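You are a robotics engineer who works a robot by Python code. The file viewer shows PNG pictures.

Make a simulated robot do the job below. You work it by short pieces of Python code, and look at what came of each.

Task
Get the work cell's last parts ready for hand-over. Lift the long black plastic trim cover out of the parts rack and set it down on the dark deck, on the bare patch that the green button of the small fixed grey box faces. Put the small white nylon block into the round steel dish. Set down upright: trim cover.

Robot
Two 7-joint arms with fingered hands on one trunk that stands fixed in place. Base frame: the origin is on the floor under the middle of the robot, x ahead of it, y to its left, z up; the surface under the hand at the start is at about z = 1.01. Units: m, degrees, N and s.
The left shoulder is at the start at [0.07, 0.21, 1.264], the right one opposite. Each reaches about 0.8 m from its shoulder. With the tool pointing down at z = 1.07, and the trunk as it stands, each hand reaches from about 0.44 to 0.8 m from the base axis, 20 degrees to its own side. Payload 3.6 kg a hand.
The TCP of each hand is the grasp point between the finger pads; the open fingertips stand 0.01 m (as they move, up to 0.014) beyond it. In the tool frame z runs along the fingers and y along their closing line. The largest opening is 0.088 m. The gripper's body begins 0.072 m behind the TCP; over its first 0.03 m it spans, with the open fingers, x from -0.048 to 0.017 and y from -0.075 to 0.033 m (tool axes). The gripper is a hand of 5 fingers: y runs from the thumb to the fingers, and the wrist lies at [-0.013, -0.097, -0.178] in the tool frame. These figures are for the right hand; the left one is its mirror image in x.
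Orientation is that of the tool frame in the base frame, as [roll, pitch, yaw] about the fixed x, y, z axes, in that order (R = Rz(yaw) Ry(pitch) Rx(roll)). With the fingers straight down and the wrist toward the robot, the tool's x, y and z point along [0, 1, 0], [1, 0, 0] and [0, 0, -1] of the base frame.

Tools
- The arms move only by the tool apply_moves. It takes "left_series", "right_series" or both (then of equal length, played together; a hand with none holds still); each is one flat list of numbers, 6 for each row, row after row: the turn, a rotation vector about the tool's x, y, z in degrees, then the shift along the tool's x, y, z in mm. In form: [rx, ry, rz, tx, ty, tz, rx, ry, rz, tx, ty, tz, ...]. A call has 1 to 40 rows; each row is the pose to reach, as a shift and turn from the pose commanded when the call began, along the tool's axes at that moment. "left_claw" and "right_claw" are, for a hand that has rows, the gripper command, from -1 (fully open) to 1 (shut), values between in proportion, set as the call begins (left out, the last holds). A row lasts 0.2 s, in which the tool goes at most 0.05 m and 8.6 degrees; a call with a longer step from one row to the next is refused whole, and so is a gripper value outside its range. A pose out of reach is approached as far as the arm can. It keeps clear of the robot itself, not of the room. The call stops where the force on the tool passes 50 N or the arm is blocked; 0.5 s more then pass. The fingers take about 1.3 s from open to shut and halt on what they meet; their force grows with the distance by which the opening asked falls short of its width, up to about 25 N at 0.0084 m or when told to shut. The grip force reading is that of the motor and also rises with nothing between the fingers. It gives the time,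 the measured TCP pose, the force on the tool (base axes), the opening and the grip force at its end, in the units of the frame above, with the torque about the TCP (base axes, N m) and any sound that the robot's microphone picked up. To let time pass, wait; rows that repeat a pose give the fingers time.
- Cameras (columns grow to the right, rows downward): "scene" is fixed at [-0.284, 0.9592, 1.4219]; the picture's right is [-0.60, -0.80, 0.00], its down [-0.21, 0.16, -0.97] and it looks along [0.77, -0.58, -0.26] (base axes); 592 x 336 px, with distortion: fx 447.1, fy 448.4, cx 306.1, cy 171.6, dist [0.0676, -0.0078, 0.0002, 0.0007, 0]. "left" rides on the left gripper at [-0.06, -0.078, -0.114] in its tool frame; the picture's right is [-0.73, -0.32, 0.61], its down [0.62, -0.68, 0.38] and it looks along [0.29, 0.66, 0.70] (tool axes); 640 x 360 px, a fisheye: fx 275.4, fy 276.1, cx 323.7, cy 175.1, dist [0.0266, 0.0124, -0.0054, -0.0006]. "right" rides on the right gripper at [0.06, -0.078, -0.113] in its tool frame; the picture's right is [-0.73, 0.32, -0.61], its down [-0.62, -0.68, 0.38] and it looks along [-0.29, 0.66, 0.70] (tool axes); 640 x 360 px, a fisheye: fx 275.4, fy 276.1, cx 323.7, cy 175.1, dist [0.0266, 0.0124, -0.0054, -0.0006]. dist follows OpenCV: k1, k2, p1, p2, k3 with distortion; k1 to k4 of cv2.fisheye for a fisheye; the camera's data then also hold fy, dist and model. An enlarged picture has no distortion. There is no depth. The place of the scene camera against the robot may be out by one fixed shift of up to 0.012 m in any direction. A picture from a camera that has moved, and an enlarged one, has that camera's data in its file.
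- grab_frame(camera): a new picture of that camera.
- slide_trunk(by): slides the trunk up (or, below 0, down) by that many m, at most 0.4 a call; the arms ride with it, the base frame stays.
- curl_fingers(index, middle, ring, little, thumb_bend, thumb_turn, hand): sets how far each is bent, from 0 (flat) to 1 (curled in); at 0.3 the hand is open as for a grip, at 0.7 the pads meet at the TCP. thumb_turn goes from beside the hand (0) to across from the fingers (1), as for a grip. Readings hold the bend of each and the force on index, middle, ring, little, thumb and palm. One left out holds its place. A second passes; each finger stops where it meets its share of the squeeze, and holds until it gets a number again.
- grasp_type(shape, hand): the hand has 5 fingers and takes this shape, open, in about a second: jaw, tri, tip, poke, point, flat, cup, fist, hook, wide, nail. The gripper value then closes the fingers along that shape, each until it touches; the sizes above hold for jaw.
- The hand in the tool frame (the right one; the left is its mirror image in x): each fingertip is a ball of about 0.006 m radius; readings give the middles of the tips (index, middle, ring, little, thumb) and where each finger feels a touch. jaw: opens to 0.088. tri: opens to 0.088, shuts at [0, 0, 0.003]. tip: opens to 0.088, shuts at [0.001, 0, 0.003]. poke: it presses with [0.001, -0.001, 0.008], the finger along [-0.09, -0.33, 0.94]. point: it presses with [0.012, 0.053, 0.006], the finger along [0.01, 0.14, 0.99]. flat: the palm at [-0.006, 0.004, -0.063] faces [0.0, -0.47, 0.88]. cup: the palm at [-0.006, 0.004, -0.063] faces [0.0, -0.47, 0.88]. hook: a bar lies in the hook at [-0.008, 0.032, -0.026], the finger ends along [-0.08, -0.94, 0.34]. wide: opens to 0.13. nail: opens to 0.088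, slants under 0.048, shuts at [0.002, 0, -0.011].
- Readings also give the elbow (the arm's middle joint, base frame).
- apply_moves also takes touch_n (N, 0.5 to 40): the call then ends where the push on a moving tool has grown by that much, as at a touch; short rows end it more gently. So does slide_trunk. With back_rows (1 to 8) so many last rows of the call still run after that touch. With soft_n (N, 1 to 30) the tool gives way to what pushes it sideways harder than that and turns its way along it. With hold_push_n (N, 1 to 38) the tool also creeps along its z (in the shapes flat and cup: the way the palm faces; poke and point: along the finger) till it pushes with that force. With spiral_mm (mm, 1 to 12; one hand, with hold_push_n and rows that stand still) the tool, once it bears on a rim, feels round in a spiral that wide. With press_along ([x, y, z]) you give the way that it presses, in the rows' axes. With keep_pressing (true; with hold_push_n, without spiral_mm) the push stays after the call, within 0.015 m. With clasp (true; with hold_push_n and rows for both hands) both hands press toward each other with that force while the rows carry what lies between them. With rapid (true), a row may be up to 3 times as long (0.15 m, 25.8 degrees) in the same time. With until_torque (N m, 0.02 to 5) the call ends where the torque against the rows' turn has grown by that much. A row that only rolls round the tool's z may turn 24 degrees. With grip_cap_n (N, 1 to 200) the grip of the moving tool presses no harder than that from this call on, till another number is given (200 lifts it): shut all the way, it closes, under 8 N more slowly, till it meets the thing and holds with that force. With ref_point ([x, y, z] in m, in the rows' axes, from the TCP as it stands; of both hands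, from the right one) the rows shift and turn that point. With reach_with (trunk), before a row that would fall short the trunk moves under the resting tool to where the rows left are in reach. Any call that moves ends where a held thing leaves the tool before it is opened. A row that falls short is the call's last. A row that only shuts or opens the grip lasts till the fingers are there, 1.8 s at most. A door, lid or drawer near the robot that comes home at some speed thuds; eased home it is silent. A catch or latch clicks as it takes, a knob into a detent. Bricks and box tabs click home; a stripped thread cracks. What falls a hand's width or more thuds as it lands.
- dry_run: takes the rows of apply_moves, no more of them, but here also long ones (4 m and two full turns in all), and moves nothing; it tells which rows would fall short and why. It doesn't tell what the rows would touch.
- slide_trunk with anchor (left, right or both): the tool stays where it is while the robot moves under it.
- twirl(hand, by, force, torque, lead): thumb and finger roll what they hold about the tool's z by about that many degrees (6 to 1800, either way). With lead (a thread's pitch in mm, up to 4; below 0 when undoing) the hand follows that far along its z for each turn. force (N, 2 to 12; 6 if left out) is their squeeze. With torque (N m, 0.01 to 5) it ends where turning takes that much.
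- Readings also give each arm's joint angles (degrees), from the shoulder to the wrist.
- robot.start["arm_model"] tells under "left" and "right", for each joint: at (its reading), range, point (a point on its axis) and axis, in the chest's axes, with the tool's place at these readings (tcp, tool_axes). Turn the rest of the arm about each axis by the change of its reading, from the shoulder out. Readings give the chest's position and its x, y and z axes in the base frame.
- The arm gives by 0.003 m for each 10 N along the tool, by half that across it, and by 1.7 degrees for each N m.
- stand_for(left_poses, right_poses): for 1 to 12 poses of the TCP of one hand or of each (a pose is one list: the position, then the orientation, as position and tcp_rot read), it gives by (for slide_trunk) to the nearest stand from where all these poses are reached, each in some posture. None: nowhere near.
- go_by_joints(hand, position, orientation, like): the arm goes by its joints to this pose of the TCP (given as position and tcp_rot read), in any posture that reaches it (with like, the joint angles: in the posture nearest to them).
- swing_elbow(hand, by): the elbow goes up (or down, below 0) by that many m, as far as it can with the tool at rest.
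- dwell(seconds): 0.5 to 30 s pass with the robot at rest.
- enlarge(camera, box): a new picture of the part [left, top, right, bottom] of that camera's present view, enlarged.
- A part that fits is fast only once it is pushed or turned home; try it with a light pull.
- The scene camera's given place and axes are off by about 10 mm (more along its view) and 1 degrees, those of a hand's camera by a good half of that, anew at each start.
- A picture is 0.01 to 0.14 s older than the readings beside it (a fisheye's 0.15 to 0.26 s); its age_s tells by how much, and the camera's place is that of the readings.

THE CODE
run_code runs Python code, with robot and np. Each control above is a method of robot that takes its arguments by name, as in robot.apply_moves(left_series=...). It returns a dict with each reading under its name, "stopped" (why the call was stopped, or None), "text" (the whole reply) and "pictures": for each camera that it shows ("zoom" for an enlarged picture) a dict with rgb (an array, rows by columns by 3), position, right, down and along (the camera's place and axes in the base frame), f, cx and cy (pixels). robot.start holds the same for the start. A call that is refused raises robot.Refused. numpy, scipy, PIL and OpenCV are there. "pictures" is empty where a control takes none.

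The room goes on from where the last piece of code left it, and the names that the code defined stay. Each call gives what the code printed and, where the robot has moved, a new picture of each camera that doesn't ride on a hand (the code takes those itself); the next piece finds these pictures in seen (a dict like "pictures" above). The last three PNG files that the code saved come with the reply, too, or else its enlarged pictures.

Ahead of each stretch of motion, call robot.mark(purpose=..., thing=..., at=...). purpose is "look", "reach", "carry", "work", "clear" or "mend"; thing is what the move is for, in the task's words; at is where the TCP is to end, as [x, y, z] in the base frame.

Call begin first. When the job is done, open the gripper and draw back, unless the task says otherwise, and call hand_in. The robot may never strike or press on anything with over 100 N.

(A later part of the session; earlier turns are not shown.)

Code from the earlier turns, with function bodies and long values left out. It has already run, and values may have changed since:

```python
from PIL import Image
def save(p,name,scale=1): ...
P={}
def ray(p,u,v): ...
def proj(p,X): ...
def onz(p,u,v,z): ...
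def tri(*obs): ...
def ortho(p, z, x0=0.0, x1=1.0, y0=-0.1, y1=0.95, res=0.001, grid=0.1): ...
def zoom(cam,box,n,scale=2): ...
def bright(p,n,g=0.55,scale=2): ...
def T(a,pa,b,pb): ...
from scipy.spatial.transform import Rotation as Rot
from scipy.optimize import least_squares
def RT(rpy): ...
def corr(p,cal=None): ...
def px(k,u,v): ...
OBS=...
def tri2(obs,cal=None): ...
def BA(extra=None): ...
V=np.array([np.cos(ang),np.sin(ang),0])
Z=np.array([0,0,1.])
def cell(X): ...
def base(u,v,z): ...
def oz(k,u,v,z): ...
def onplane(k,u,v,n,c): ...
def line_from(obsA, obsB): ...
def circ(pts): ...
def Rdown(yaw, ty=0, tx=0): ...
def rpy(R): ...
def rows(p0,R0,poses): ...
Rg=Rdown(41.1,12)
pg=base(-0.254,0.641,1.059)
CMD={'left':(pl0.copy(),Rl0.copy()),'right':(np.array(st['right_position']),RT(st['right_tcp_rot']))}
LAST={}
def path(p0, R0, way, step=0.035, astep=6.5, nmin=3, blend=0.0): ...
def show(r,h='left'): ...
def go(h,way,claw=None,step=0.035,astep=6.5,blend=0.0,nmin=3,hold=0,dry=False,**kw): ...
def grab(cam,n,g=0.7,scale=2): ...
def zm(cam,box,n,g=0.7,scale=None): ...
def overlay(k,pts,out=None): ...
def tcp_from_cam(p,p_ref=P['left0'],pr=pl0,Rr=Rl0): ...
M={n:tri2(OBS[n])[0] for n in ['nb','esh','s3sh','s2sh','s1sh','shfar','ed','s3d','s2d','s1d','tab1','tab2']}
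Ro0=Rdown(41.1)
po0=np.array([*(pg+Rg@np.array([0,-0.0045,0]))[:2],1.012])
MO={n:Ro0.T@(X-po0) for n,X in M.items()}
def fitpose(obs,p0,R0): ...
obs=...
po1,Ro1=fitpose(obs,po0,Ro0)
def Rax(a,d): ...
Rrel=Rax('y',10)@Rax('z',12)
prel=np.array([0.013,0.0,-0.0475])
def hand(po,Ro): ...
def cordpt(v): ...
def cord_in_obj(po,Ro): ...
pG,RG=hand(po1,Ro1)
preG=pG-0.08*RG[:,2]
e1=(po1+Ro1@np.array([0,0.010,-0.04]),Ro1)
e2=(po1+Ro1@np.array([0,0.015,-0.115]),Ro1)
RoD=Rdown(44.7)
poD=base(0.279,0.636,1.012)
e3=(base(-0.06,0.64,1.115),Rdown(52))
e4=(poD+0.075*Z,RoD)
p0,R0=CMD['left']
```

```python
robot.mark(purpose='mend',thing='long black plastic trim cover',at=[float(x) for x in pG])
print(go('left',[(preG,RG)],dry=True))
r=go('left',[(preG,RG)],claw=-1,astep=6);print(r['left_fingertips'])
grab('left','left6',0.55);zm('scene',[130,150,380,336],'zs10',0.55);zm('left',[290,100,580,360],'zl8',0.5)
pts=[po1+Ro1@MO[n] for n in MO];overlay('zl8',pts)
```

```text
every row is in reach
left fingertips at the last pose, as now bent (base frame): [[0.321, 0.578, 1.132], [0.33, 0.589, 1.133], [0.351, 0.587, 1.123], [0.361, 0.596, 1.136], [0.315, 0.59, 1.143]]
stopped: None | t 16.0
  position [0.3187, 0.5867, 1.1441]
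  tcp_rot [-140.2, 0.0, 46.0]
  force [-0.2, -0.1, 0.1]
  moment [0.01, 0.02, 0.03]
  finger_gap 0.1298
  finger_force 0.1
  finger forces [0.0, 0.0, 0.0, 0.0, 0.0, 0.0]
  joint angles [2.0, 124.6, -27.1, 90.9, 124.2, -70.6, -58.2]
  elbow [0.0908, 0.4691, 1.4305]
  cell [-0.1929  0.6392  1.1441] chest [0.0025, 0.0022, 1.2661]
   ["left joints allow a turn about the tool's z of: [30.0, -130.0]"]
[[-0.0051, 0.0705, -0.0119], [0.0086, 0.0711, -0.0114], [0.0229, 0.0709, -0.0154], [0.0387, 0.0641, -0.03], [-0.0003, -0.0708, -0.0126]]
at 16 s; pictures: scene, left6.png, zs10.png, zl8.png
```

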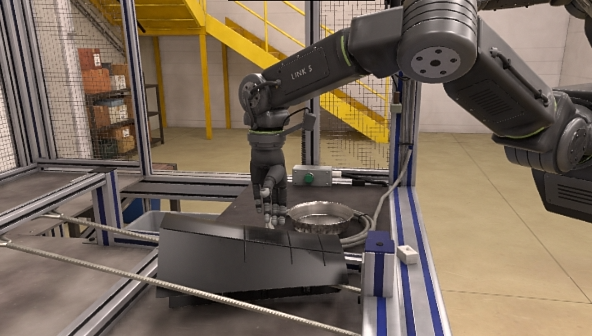

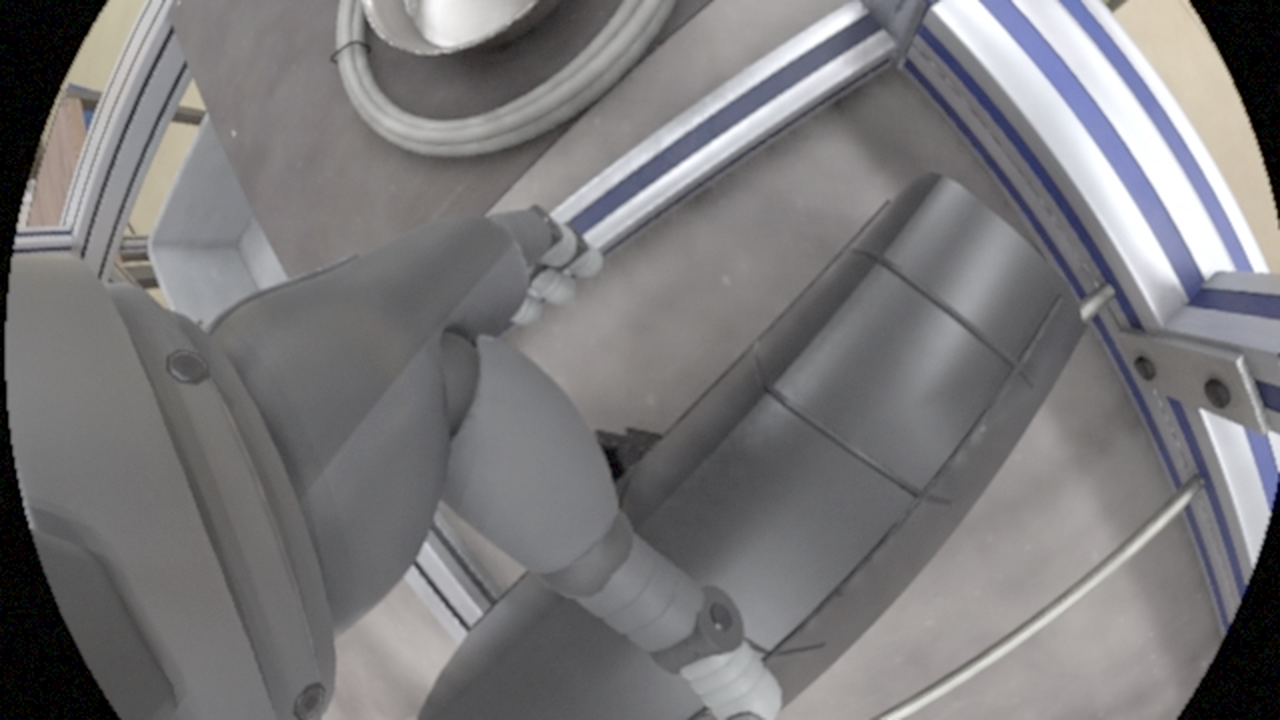

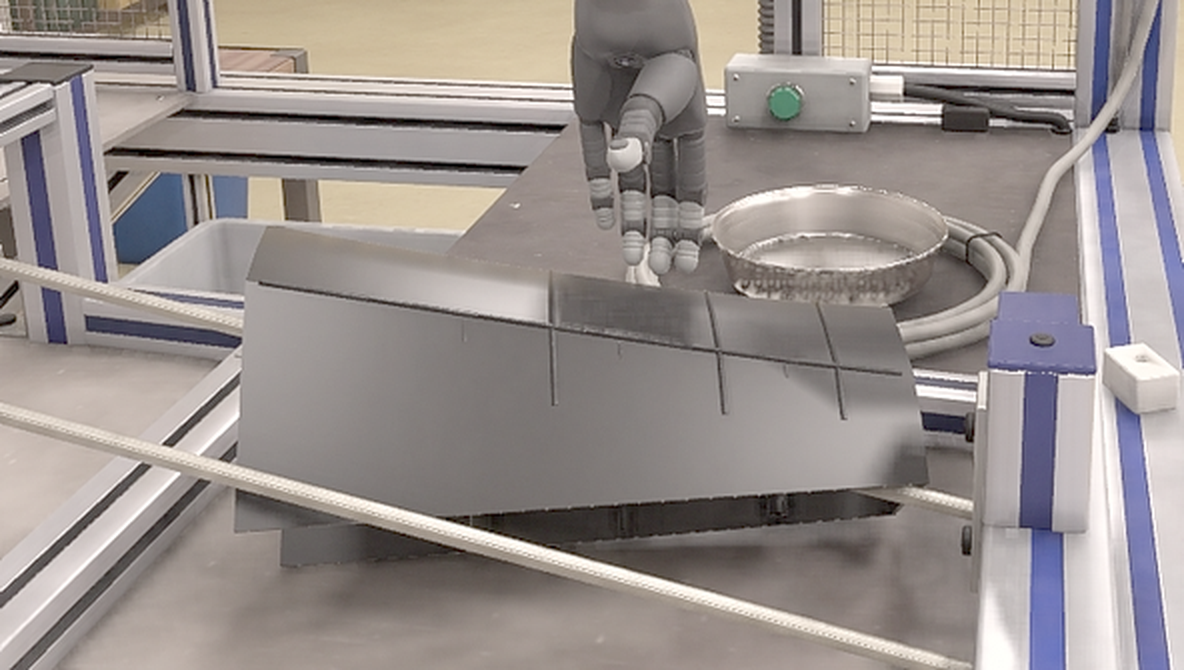

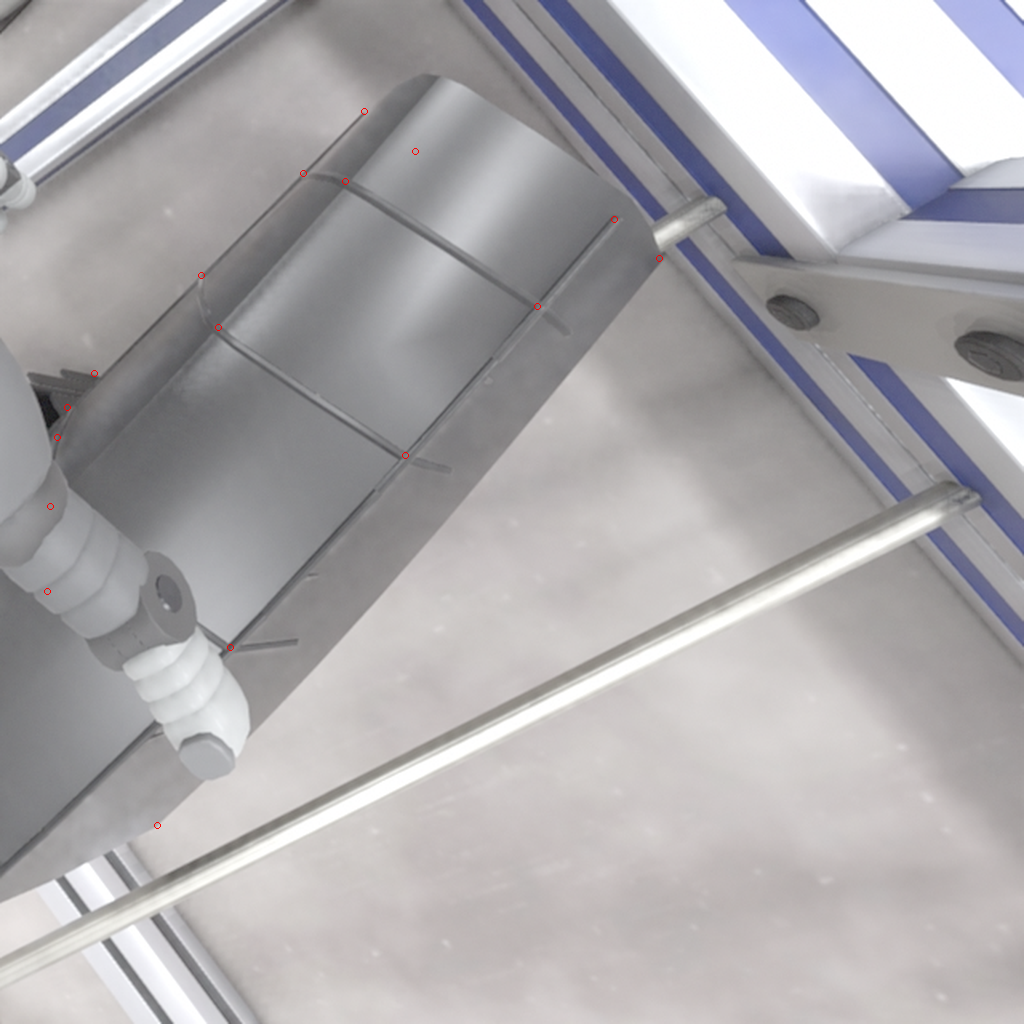

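```python
r=go('left',[(pG,RG)],step=0.013)
print('off aim (tool)',RG.T@(np.array(r['left_position'])-pG),r.get('left_touch'))
grab('left','left7',0.55);zm('scene',[170,170,380,336],'zs11',0.55);zm('left',[230,80,560,360],'zl9',0.5)
overlay('zl9',pts)
```

```text
stopped: None | t 18.1
  position [0.2801, 0.6244, 1.0817]
  tcp_rot [-140.3, 0.0, 45.9]
  force [0.4, -0.3, -0.3]
  moment [0.02, 0.02, 0.0]
  finger_gap 0.1298
  finger_force 0.0
  finger forces [0.1, 0.0, 0.0, 0.1, 0.2, 0.0]
  joint angles [6.3, 119.9, -39.9, 90.1, 121.1, -63.1, -63.7]
  elbow [0.0763, 0.4852, 1.403]
  cell [-0.2468  0.6383  1.0817] chest [0.0025, 0.0014, 1.2658]
   ["left joints allow a turn about the tool's z of: [50.0, -40.0]"]
off aim (tool) [ 0.0003 -0.0012  0.0018] [None, None, None, None, [0.002, -0.0475, -0.0207]]
at 18 s; pictures: scene, left7.png, zs11.png, zl9.png
```

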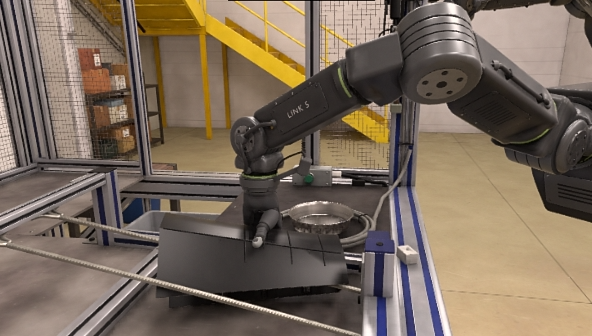

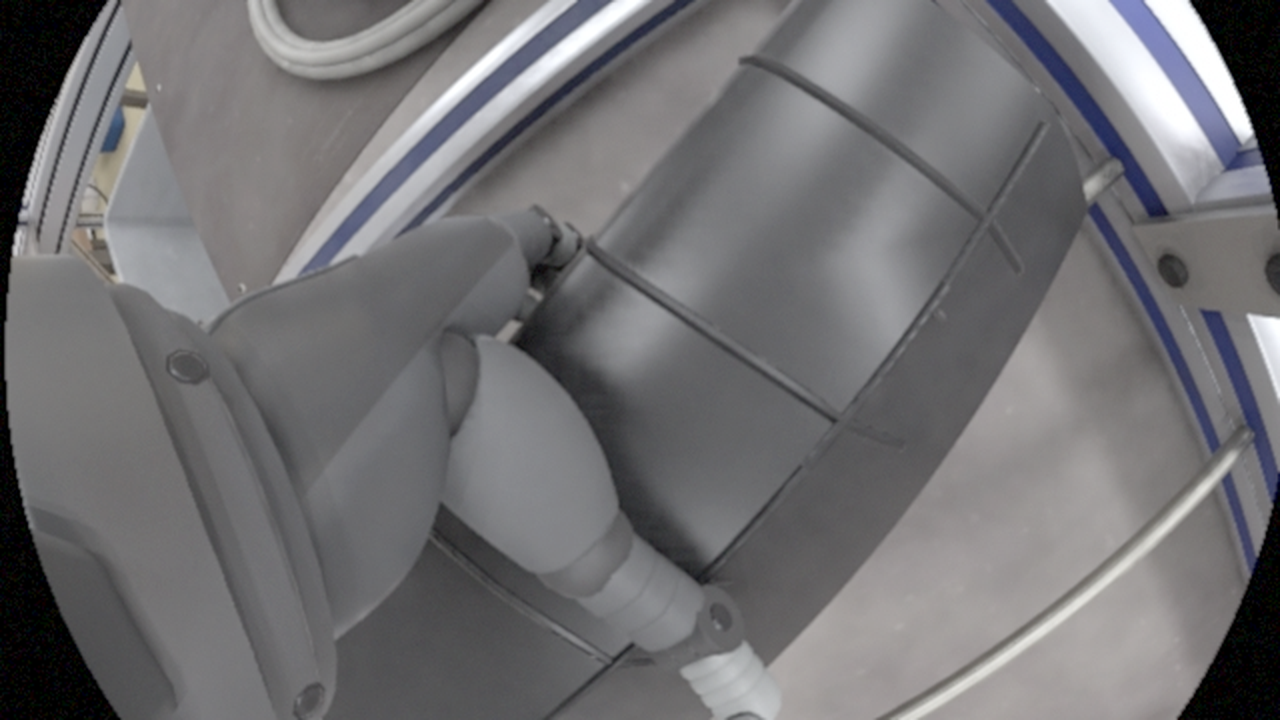

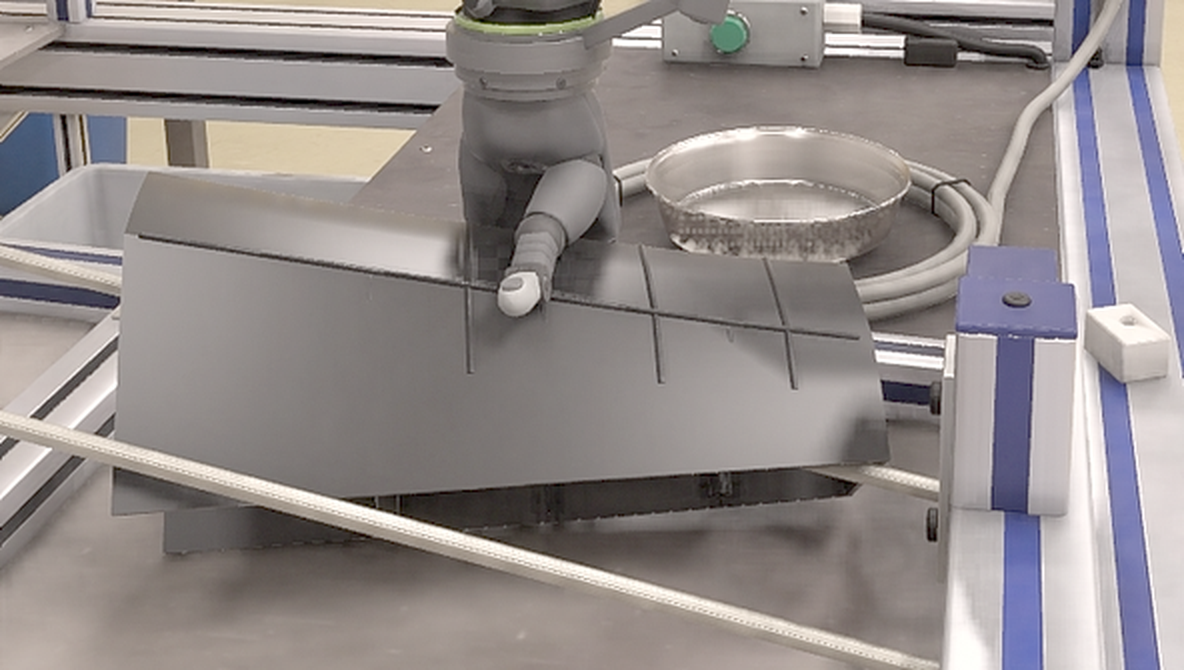

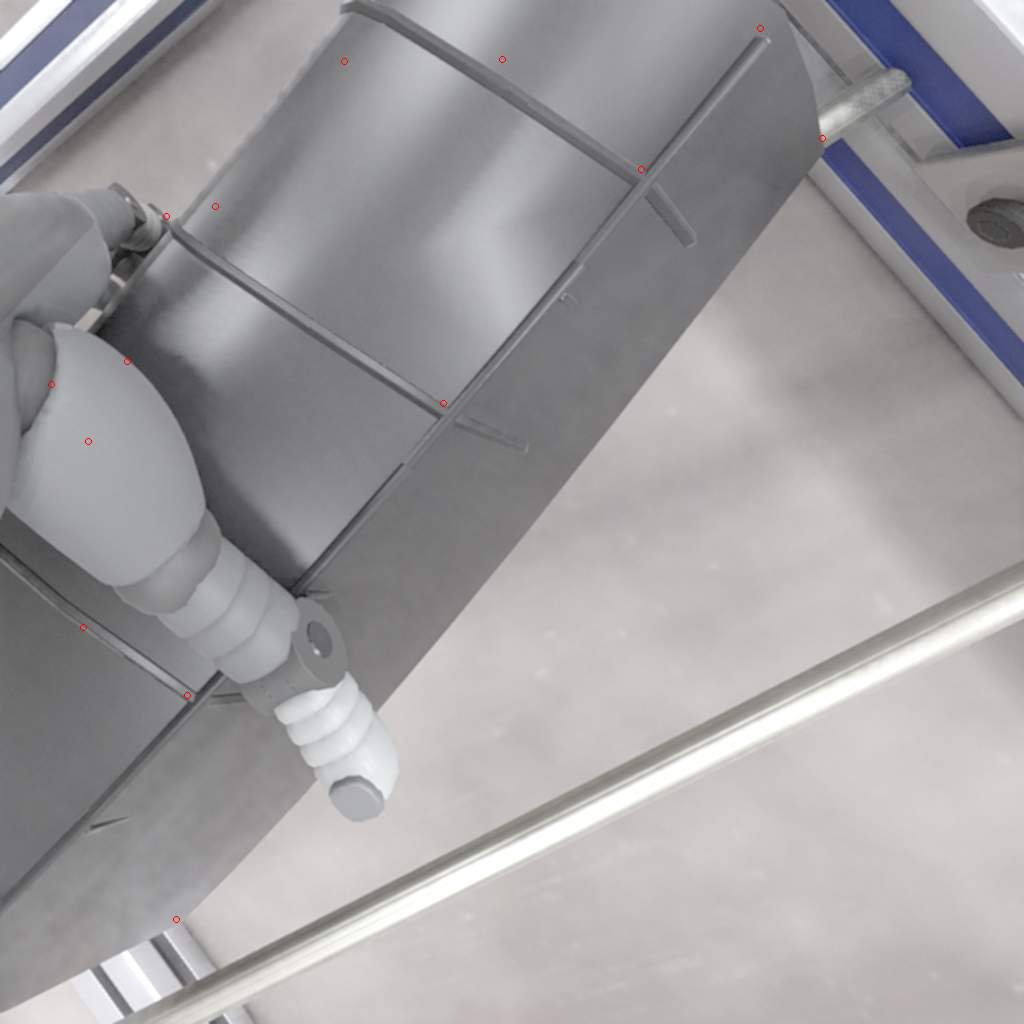

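```python
def handpose_from(p):
    t,a=tcp_from_cam(p);return t,RT(a)
obs=[('zl9','s2sh',447,417),('zl9','s3sh',645,184),('zl9','esh',765,41),('zl9','s1sh',197,703),('zl9','nb',823,147),
('zs11','nb',888,461),('zs11','esh',857,337),('zs11','s3sh',785,329),('zs11','s2sh',654,312),('zs11','s1sh',468,284),('zs11','shfar',125,234),('zs11','fb',112,515),('zs11','fbd',163,553)]
po2,Ro2=fitpose(obs,po1,Ro1);print(po2,rpy(Ro2),po2-po1)
ph,Rh=handpose_from(P['zl9']);print(ph,rpy(Rh),pG)
for n in ['s2sh','s1sh','s2d','s1d','r2','r1','tab2','clipo']: print(n,Rh.T@(po2+Ro2@MO[n]-ph))
def toolpt(k,u,v,x):
    t,R=handpose_from(P[k]);X=onplane(k,u,v,R[:,0],R[:,0]@t+x);return R.T@(X-t)
for x in (-0.006,-0.008,-0.010):
    print(x,'IP jaw',toolpt('left0',722,572,x),'open',toolpt('left7',717,617,x),'grip',toolpt('left3',729,593,x),'lifted',toolpt('left4',724,573,x))
```

```text
res mrad 3.7 2.08
[0.2487 0.6262 1.0444] [-142.2453    0.7142   61.5708] [-0.0002  0.0009 -0.0009]
[0.2798 0.6248 1.0812] [-140.3153   -0.0277   46.1332] [0.2814 0.6227 1.0822]
s2sh [-0.044  -0.0357 -0.0201]
s1sh [ 0.0242 -0.0545 -0.0221]
s2d [-0.0261  0.0514 -0.0226]
s1d [ 0.0448  0.0396 -0.0253]
r2 [-0.0282  0.0048 -0.0604]
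r1 [ 0.0403 -0.0098 -0.0618]
tab2 [ 0.0604  0.0571 -0.0494]
clipo [0.0509 0.0795 0.0212]
-0.006 IP jaw [-0.006  -0.046  -0.0158] open [-0.006  -0.0565 -0.0257] grip [-0.006  -0.051  -0.0168] lifted [-0.006  -0.0462 -0.0151]
-0.008 IP jaw [-0.008  -0.0474 -0.02  ] open [-0.008  -0.0575 -0.0295] grip [-0.008  -0.0522 -0.021 ] lifted [-0.008  -0.0476 -0.0194]
-0.01 IP jaw [-0.01   -0.0488 -0.0242] open [-0.01   -0.0585 -0.0333] grip [-0.01   -0.0534 -0.0251] lifted [-0.01   -0.049  -0.0236]
at 18 s; pictures: none, as the robot has not moved
```

```python
def crop(k,box,s,g=0.55):
    a=(255*(P[k]['rgb']/255.)**g).astype('uint8');im=Image.fromarray(a).crop(box);return im.resize((im.width*s,im.height*s),Image.BICUBIC)
W=Image.new('RGB',(1440,960))
for i,k in enumerate(['left0','left3','left4']): W.paste(crop(k,(320,260,400,340),6),(480*i,0))
for i,(k,b) in enumerate([('zs6',(210,195,290,275)),('zs7',(210,195,290,275)),('zs8',(245,150,325,230))]): W.paste(crop(k,b,6),(480*i,480))
W.save('cmp.png')
W=Image.new('RGB',(1440,480))
for i,k in enumerate(['left0','left3','left4']): W.paste(crop(k,(245,110,325,190),6),(480*i,0))
W.save('cmp2.png')
zm('scene',[230,195,290,260],'zs12',0.55)
```

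```text
at 18 s; pictures: cmp.png, cmp2.png, zs12.png
```

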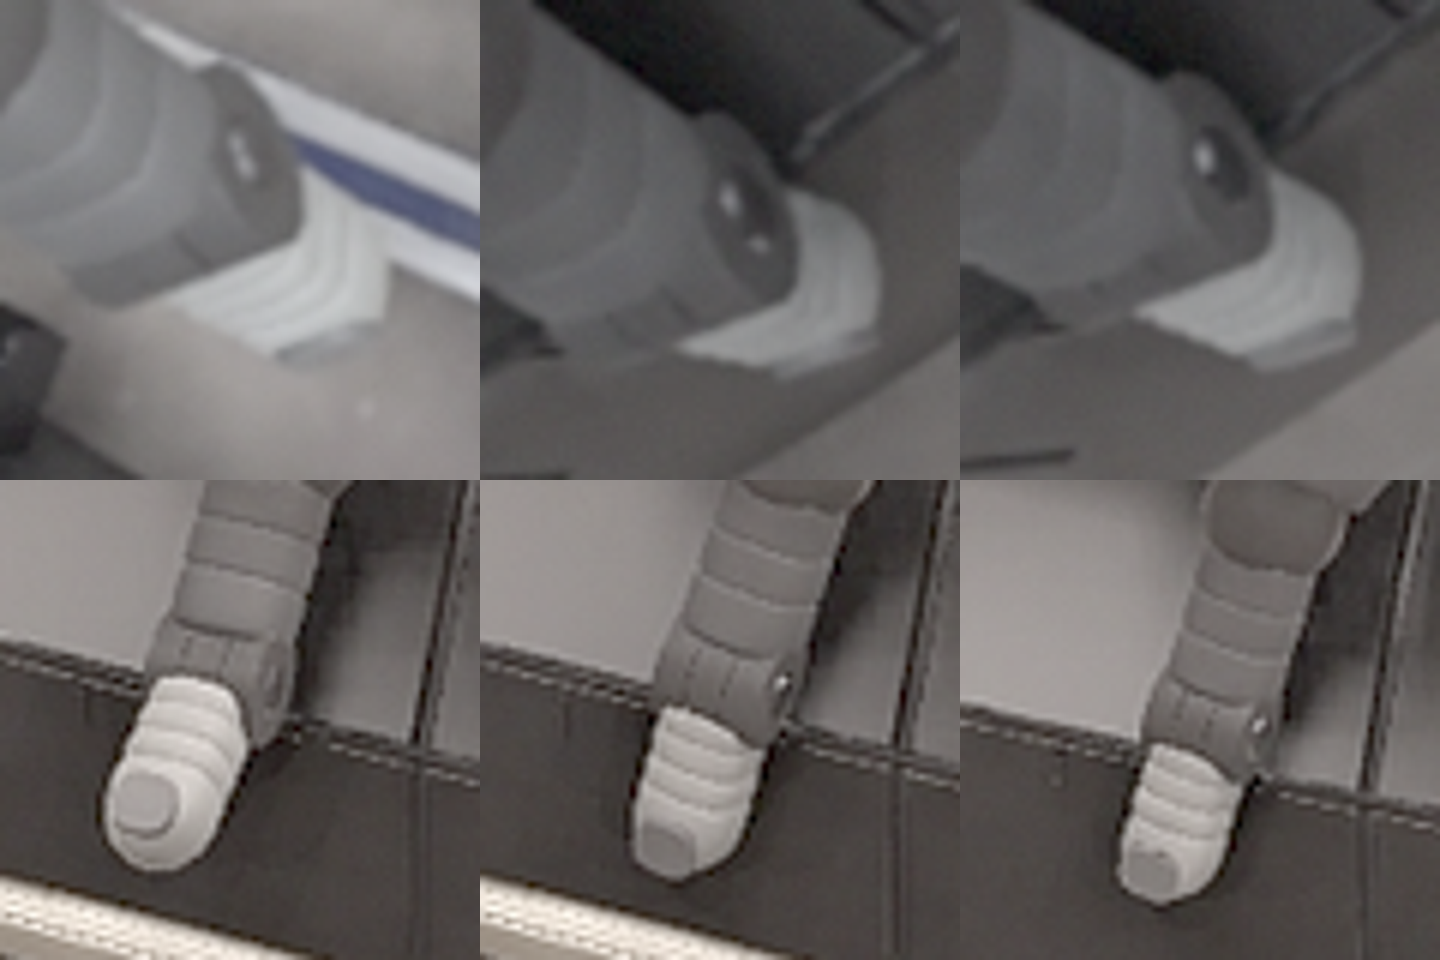

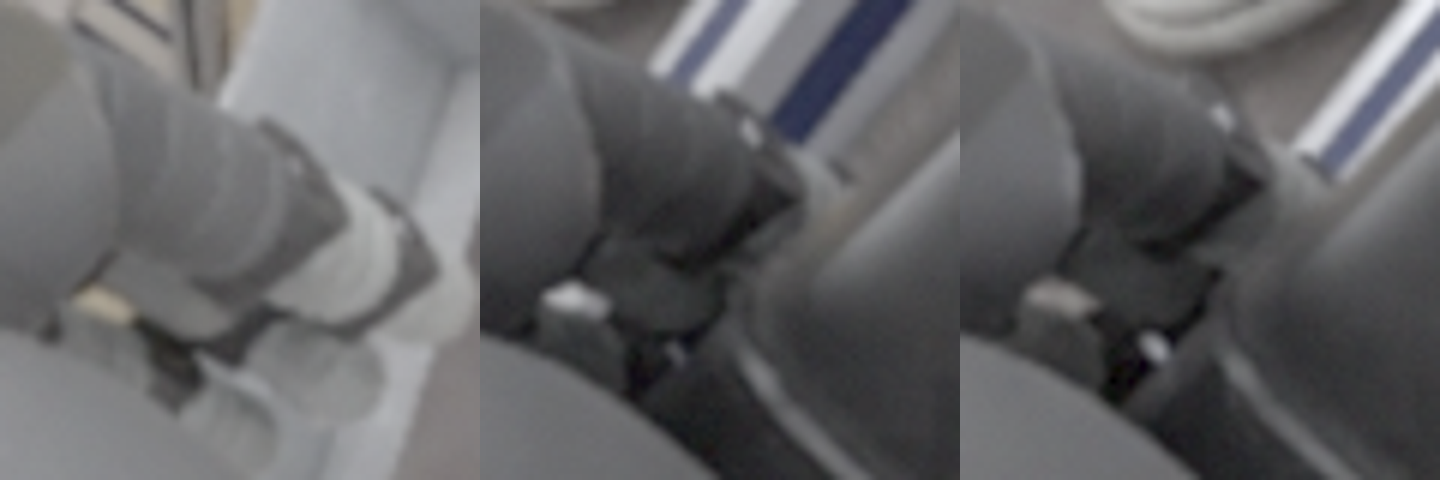

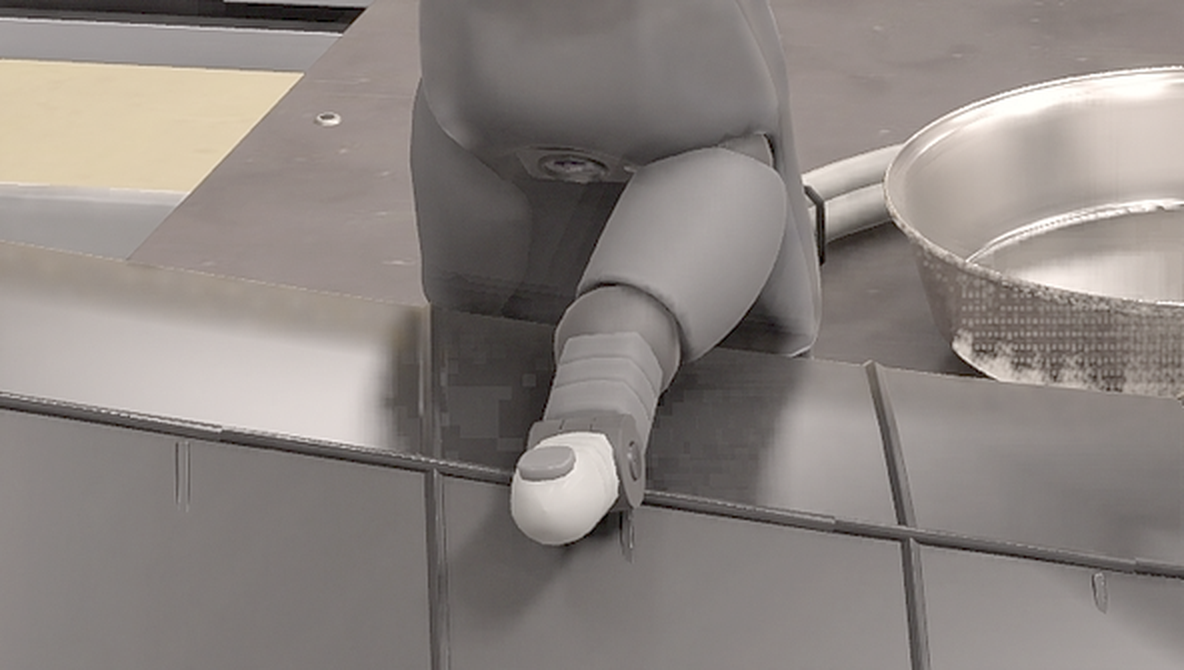

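```python
def hs(r): print(' tips',r['left_fingertips']);print(' touch',r.get('left_touch'));print(' bend',r['left_bend'],'mean F',r.get('left_mean force'))
r=robot.apply_moves(left_series=[0]*6,left_claw=1);LAST['r']=r;show(r);hs(r)
grab('left','left8',0.55);zm('scene',[170,170,380,336],'zs13',0.55);zm('left',[230,80,560,360],'zl10',0.5)
```

```text
stopped: None | t 19.6
  position [0.2802, 0.6247, 1.0815]
  tcp_rot [-140.3, -0.1, 45.9]
  force [1.0, -0.1, 0.4]
  moment [0.04, -0.01, 0.03]
  finger_gap 0.1139
  finger_force 4.0
  finger forces [0.1, 0.9, 0.2, 0.0, 0.7, 0.1]
  joint angles [6.3, 119.8, -39.9, 90.1, 121.1, -63.0, -63.7]
  elbow [0.0763, 0.4852, 1.403]
  cell [-0.2469  0.6386  1.0815] chest [0.0025, 0.0013, 1.2658]
   ["left joints allow a turn about the tool's z of: [50.0, -40.0]"]
 tips [[-0.005, 0.061, -0.004], [0.0086, 0.0536, 0.0017], [0.0225, 0.0501, 0.0002], [0.0363, 0.0498, -0.0175], [-0.002, -0.0714, -0.0121]]
 touch [None, [0.0085, 0.049, 0.0031], None, None, [0.0012, -0.0488, -0.019]]
 bend [0.22, 0.28, 0.3, 0.28, 0.0, 1.0] mean F [0.15, -0.09, 0.46]
at 20 s; pictures: scene, left8.png, zs13.png, zl10.png
```

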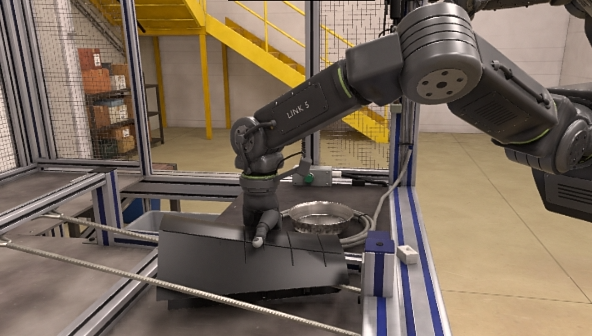

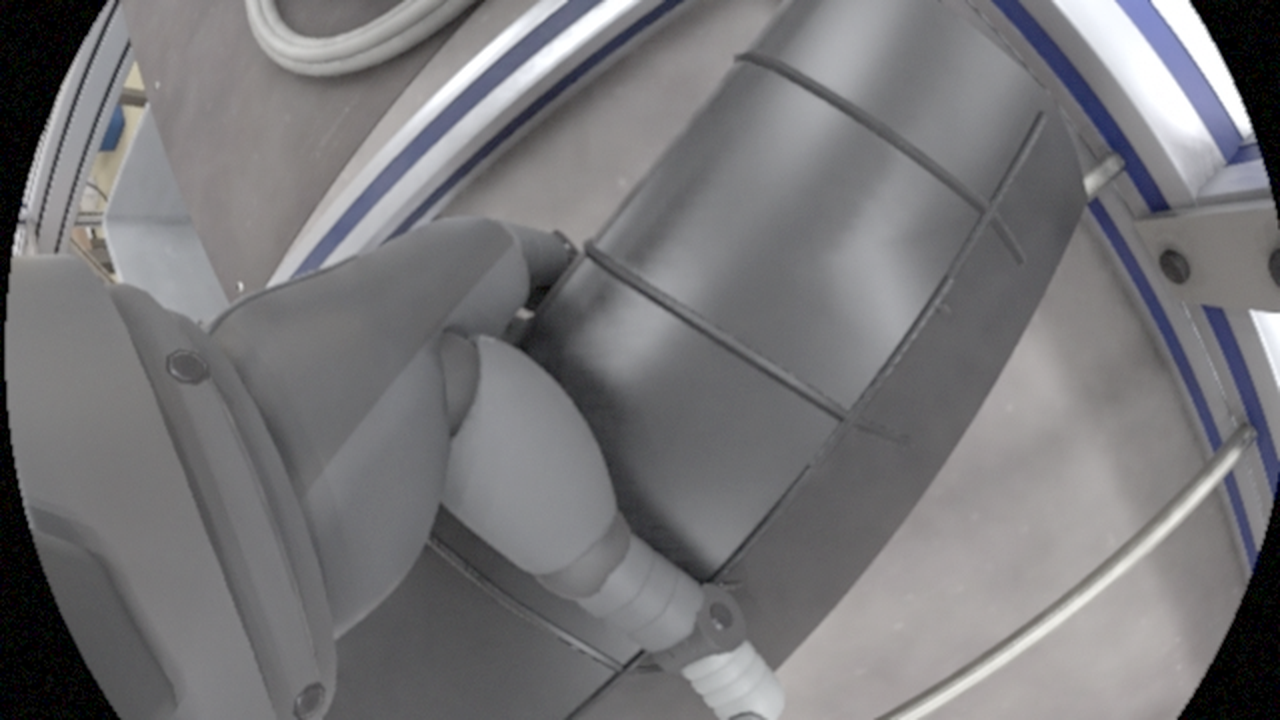

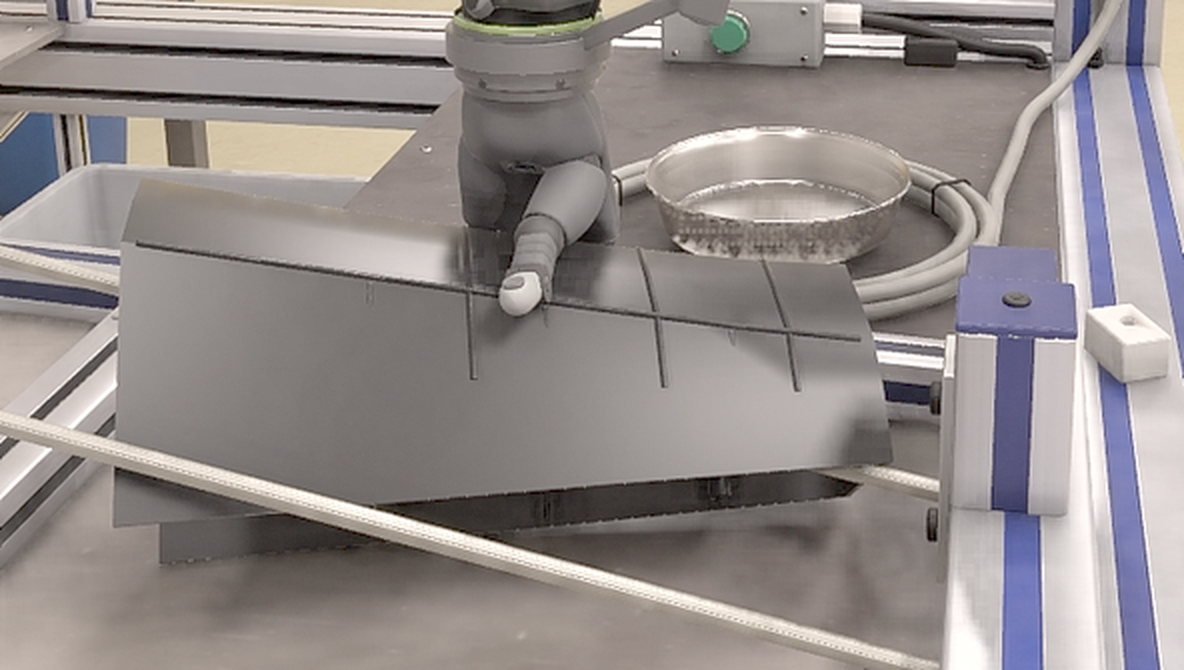

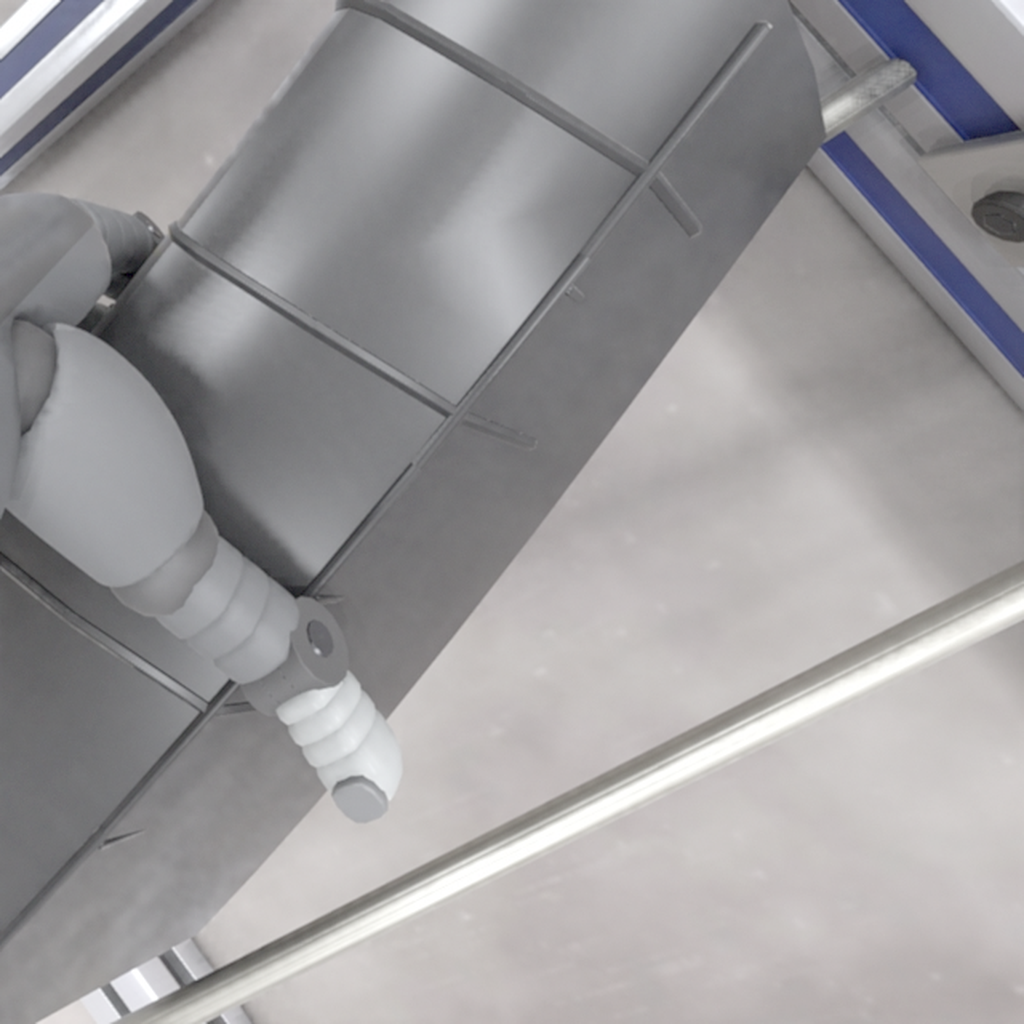

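```python
r=robot.dwell(seconds=1.0);LAST['r']=r;show(r);hs(r)
grab('left','left9',0.55)
```

```text
stopped: None | t 20.6
  position [0.2808, 0.6237, 1.0834]
  tcp_rot [-140.3, 0.0, 46.3]
  force [0.8, -0.7, 4.5]
  moment [-0.14, -0.12, 0.08]
  finger_gap 0.0921
  finger_force 24.6
  finger forces [23.2, 9.8, 1.8, 0.2, 34.6, 0.1]
  joint angles [6.4, 119.8, -39.8, 89.9, 121.3, -63.2, -63.7]
  elbow [0.0763, 0.4852, 1.403]
  cell [-0.2458  0.6383  1.0834] chest [0.0015, 0.0017, 1.2663]
   []
 tips [[-0.0049, 0.0536, -0.0001], [0.0089, 0.0465, 0.0045], [0.023, 0.0448, 0.0014], [0.0366, 0.0498, -0.0169], [-0.0023, -0.0574, -0.0018]]
 touch [[-0.0064, 0.0463, -0.0136], [0.0095, 0.0438, 0.0041], [0.0223, 0.0416, 0.0007], None, [-0.0024, -0.0518, -0.0151]]
 bend [0.26, 0.32, 0.34, 0.31, 0.13, 0.95] mean F [1.29, -0.66, 1.39]
at 21 s; pictures: scene, left9.png
```

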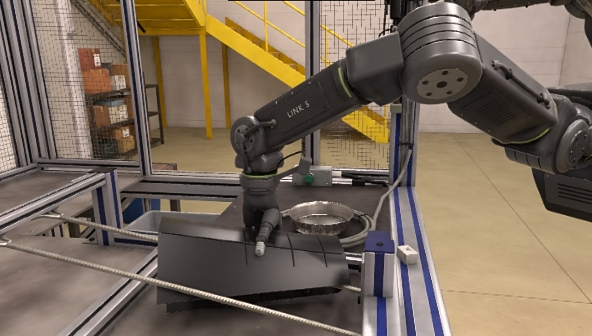

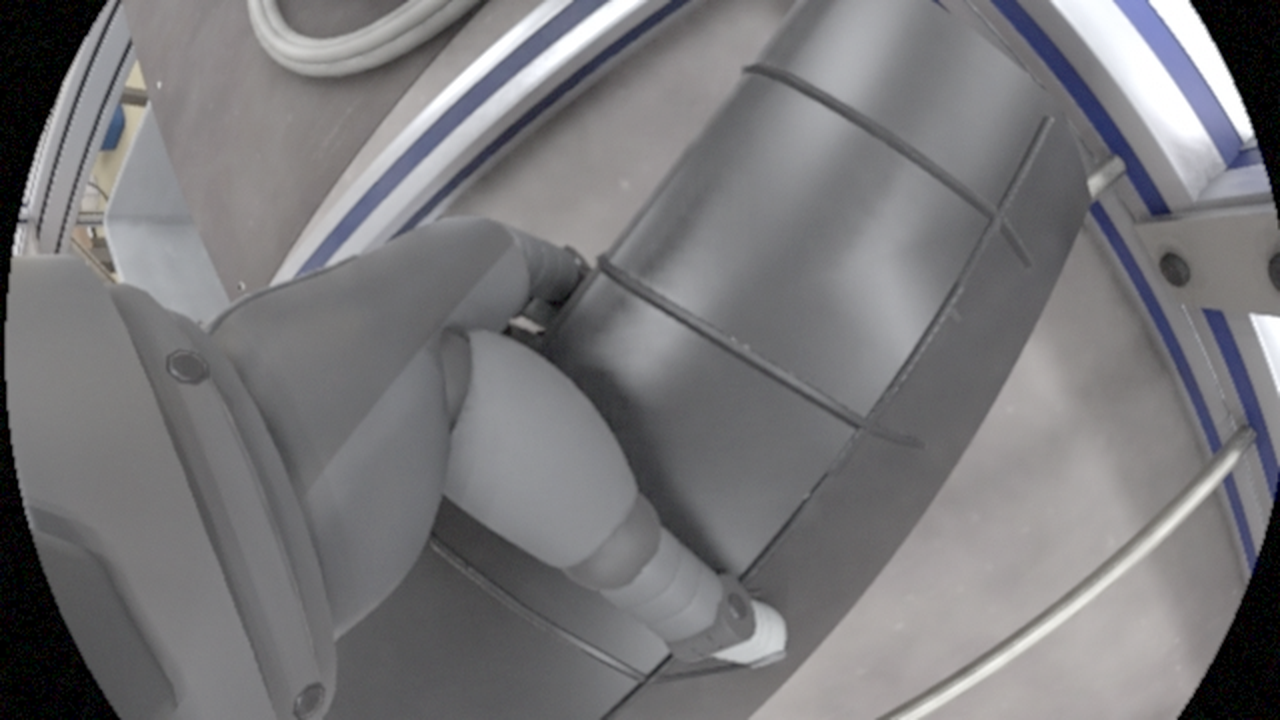

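```python
zm('scene',[130,190,380,336],'zs14',0.55);zm('left',[230,80,560,360],'zl11',0.5);zm('scene',[230,205,290,270],'zs15',0.55)
```

```text
at 21 s; pictures: zs14.png, zl11.png, zs15.png
```

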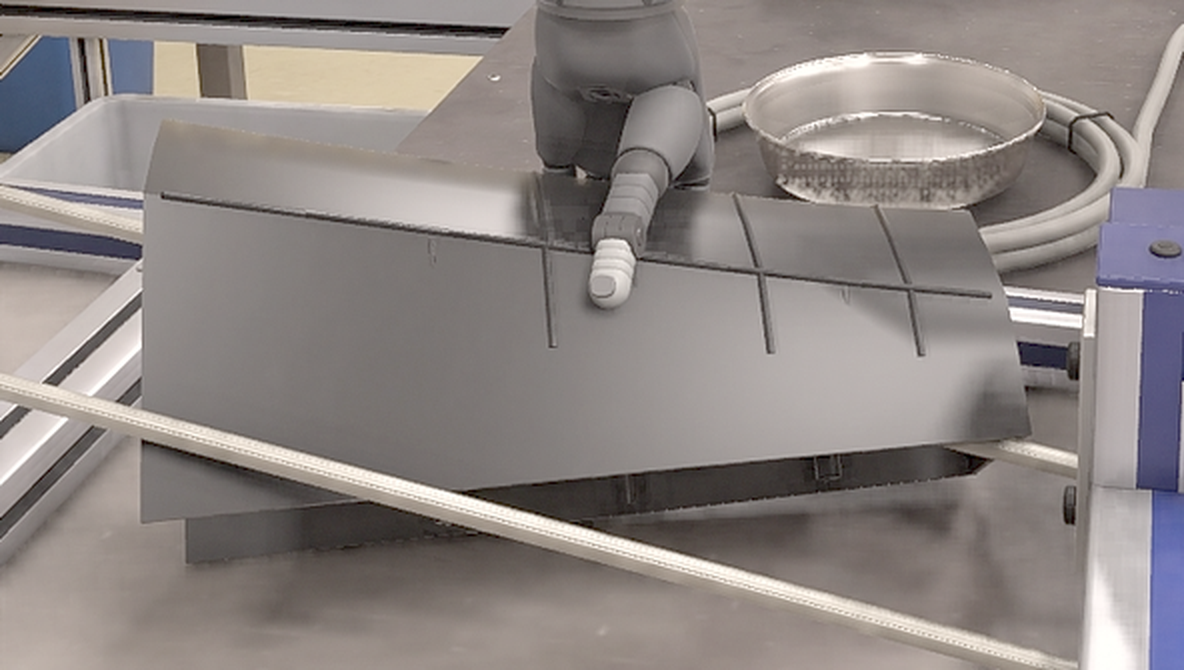

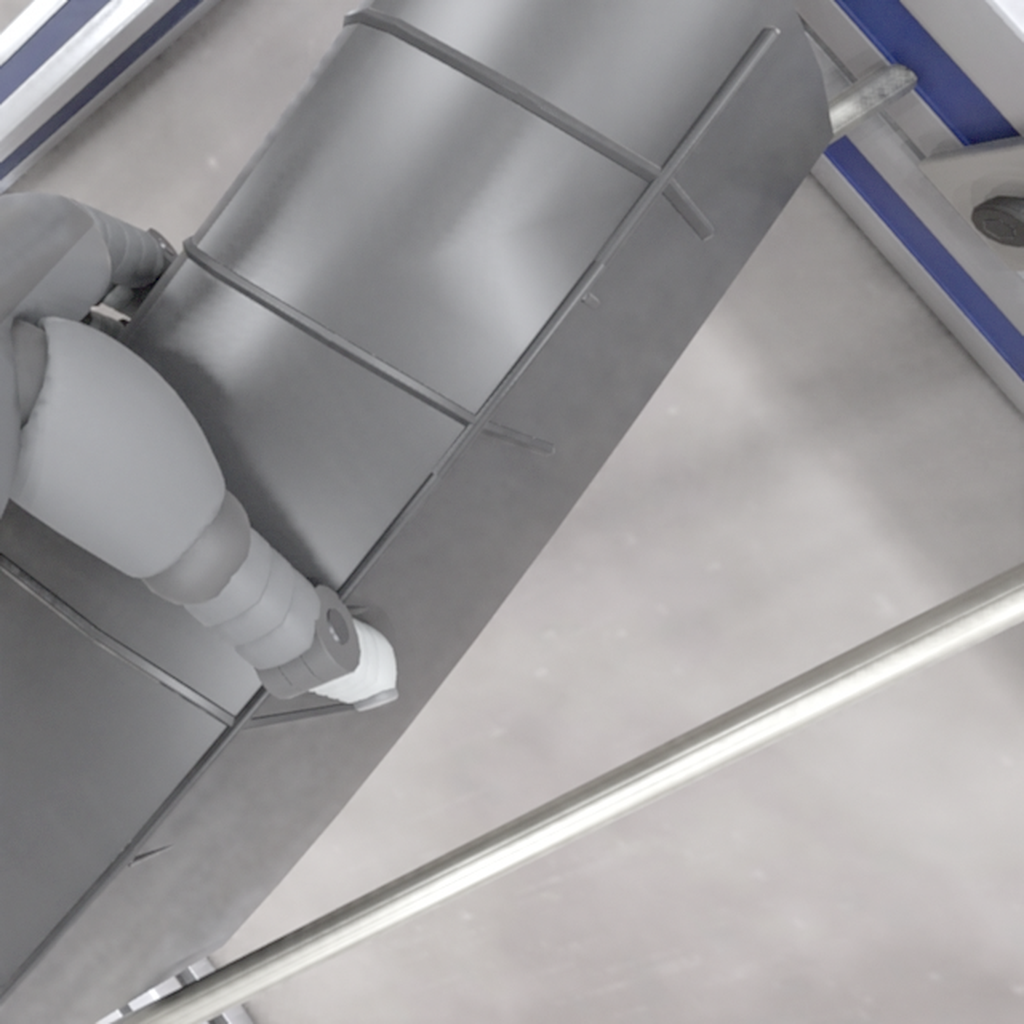

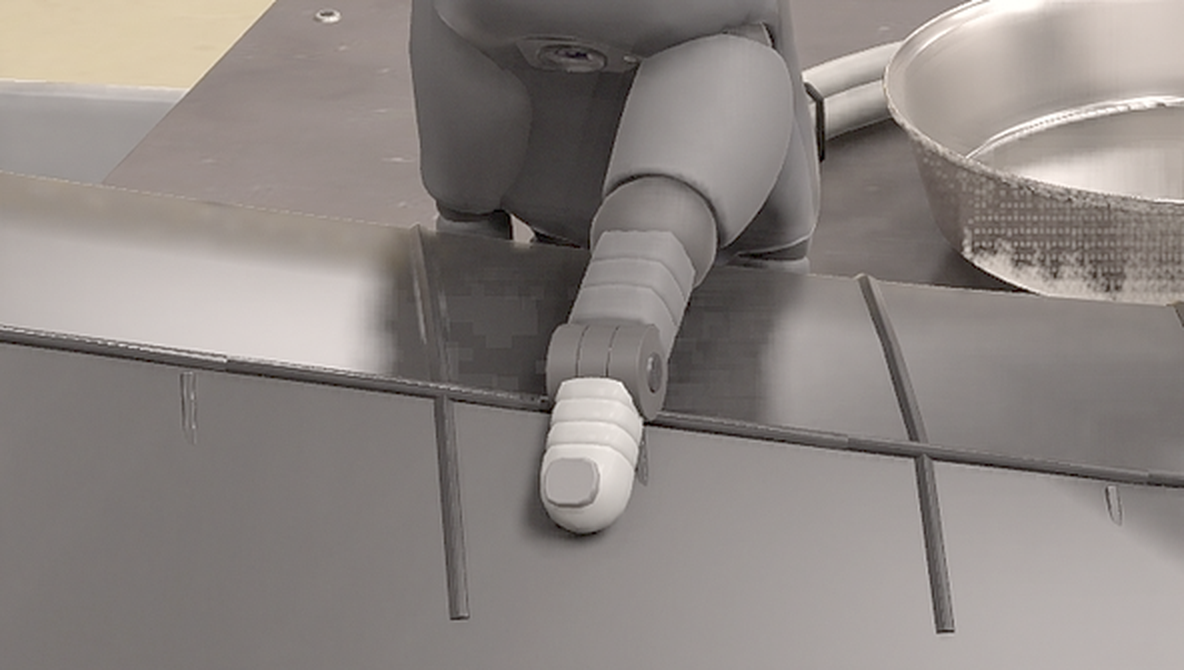

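```python
obs=[('zl11','s2sh',476,424),('zl11','s3sh',661,181),('zl11','esh',773,31),('zl11','s1sh',236,727),('zl11','nb',832,140),
('zs14','nb',1031,435),('zs14','esh',990,295),('zs14','s3sh',909,288),('zs14','s2sh',759,271),('zs14','s1sh',547,245),('zs14','shfar',145,193),('zs14','fb',141,522),('zs14','fbd',187,563)]
po3,Ro3=fitpose(obs,po2,Ro2);print(po3,rpy(Ro3),po3-po2)
ph,Rh=handpose_from(P['zl11']);print(ph,rpy(Rh),pG)
for n in ['s2sh','s1sh','s2d','s1d','r2','r1','tab2','clipo']: print(n,Rh.T@(po3+Ro3@MO[n]-ph))
print('rel',Ro3.T@(ph-po3),rpy(Ro3.T@Rh),rpy(Rrel))
for n in ['nb','fb','nbd','fbd','clipo','clipo2']: print(n,cell(po3+Ro3@MO[n]))
print('IP',toolpt('zl11',338,627,-0.010))
print(cord_in_obj(po3,Ro3))
```

```text
res mrad 12.0 3.74
[0.2445 0.6264 1.0459] [-142.6289    0.5859   64.842 ] [-0.0042  0.0002  0.0016]
[0.2813 0.6238 1.0837] [-140.4852   -0.1589   46.3042] [0.2814 0.6227 1.0822]
s2sh [-0.0468 -0.0384 -0.0169]
s1sh [ 0.0205 -0.06   -0.0165]
s2d [-0.0251  0.048  -0.0189]
s1d [ 0.0453  0.0331 -0.0193]
r2 [-0.0279  0.0013 -0.0567]
r1 [ 0.0398 -0.0162 -0.0558]
tab2 [ 0.0624  0.0498 -0.0428]
clipo [0.0515 0.0728 0.0274]
rel [ 0.0129  0.0043 -0.0511] [ 3.7072 11.7057 14.4954] [ 2.0995  9.7793 12.1796]
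nb [-0.2671  0.5008  1.0724]
fb [-0.3715  0.7571  1.0771]
nbd [-0.2043  0.5235  1.0215]
fbd [-0.2923  0.7864  1.0126]
clipo [-0.2082  0.6915  1.0165]
clipo2 [-0.2252  0.7283  1.0154]
IP [-0.01   -0.0565 -0.0239]
[[-0.109  -0.0354  0.0074]
 [-0.03   -0.0181 -0.0236]
 [ 0.05   -0.0006 -0.055 ]
 [ 0.11    0.0125 -0.0786]
 [ 0.167   0.025  -0.101 ]]
at 21 s; pictures: none, as the robot has not moved
```

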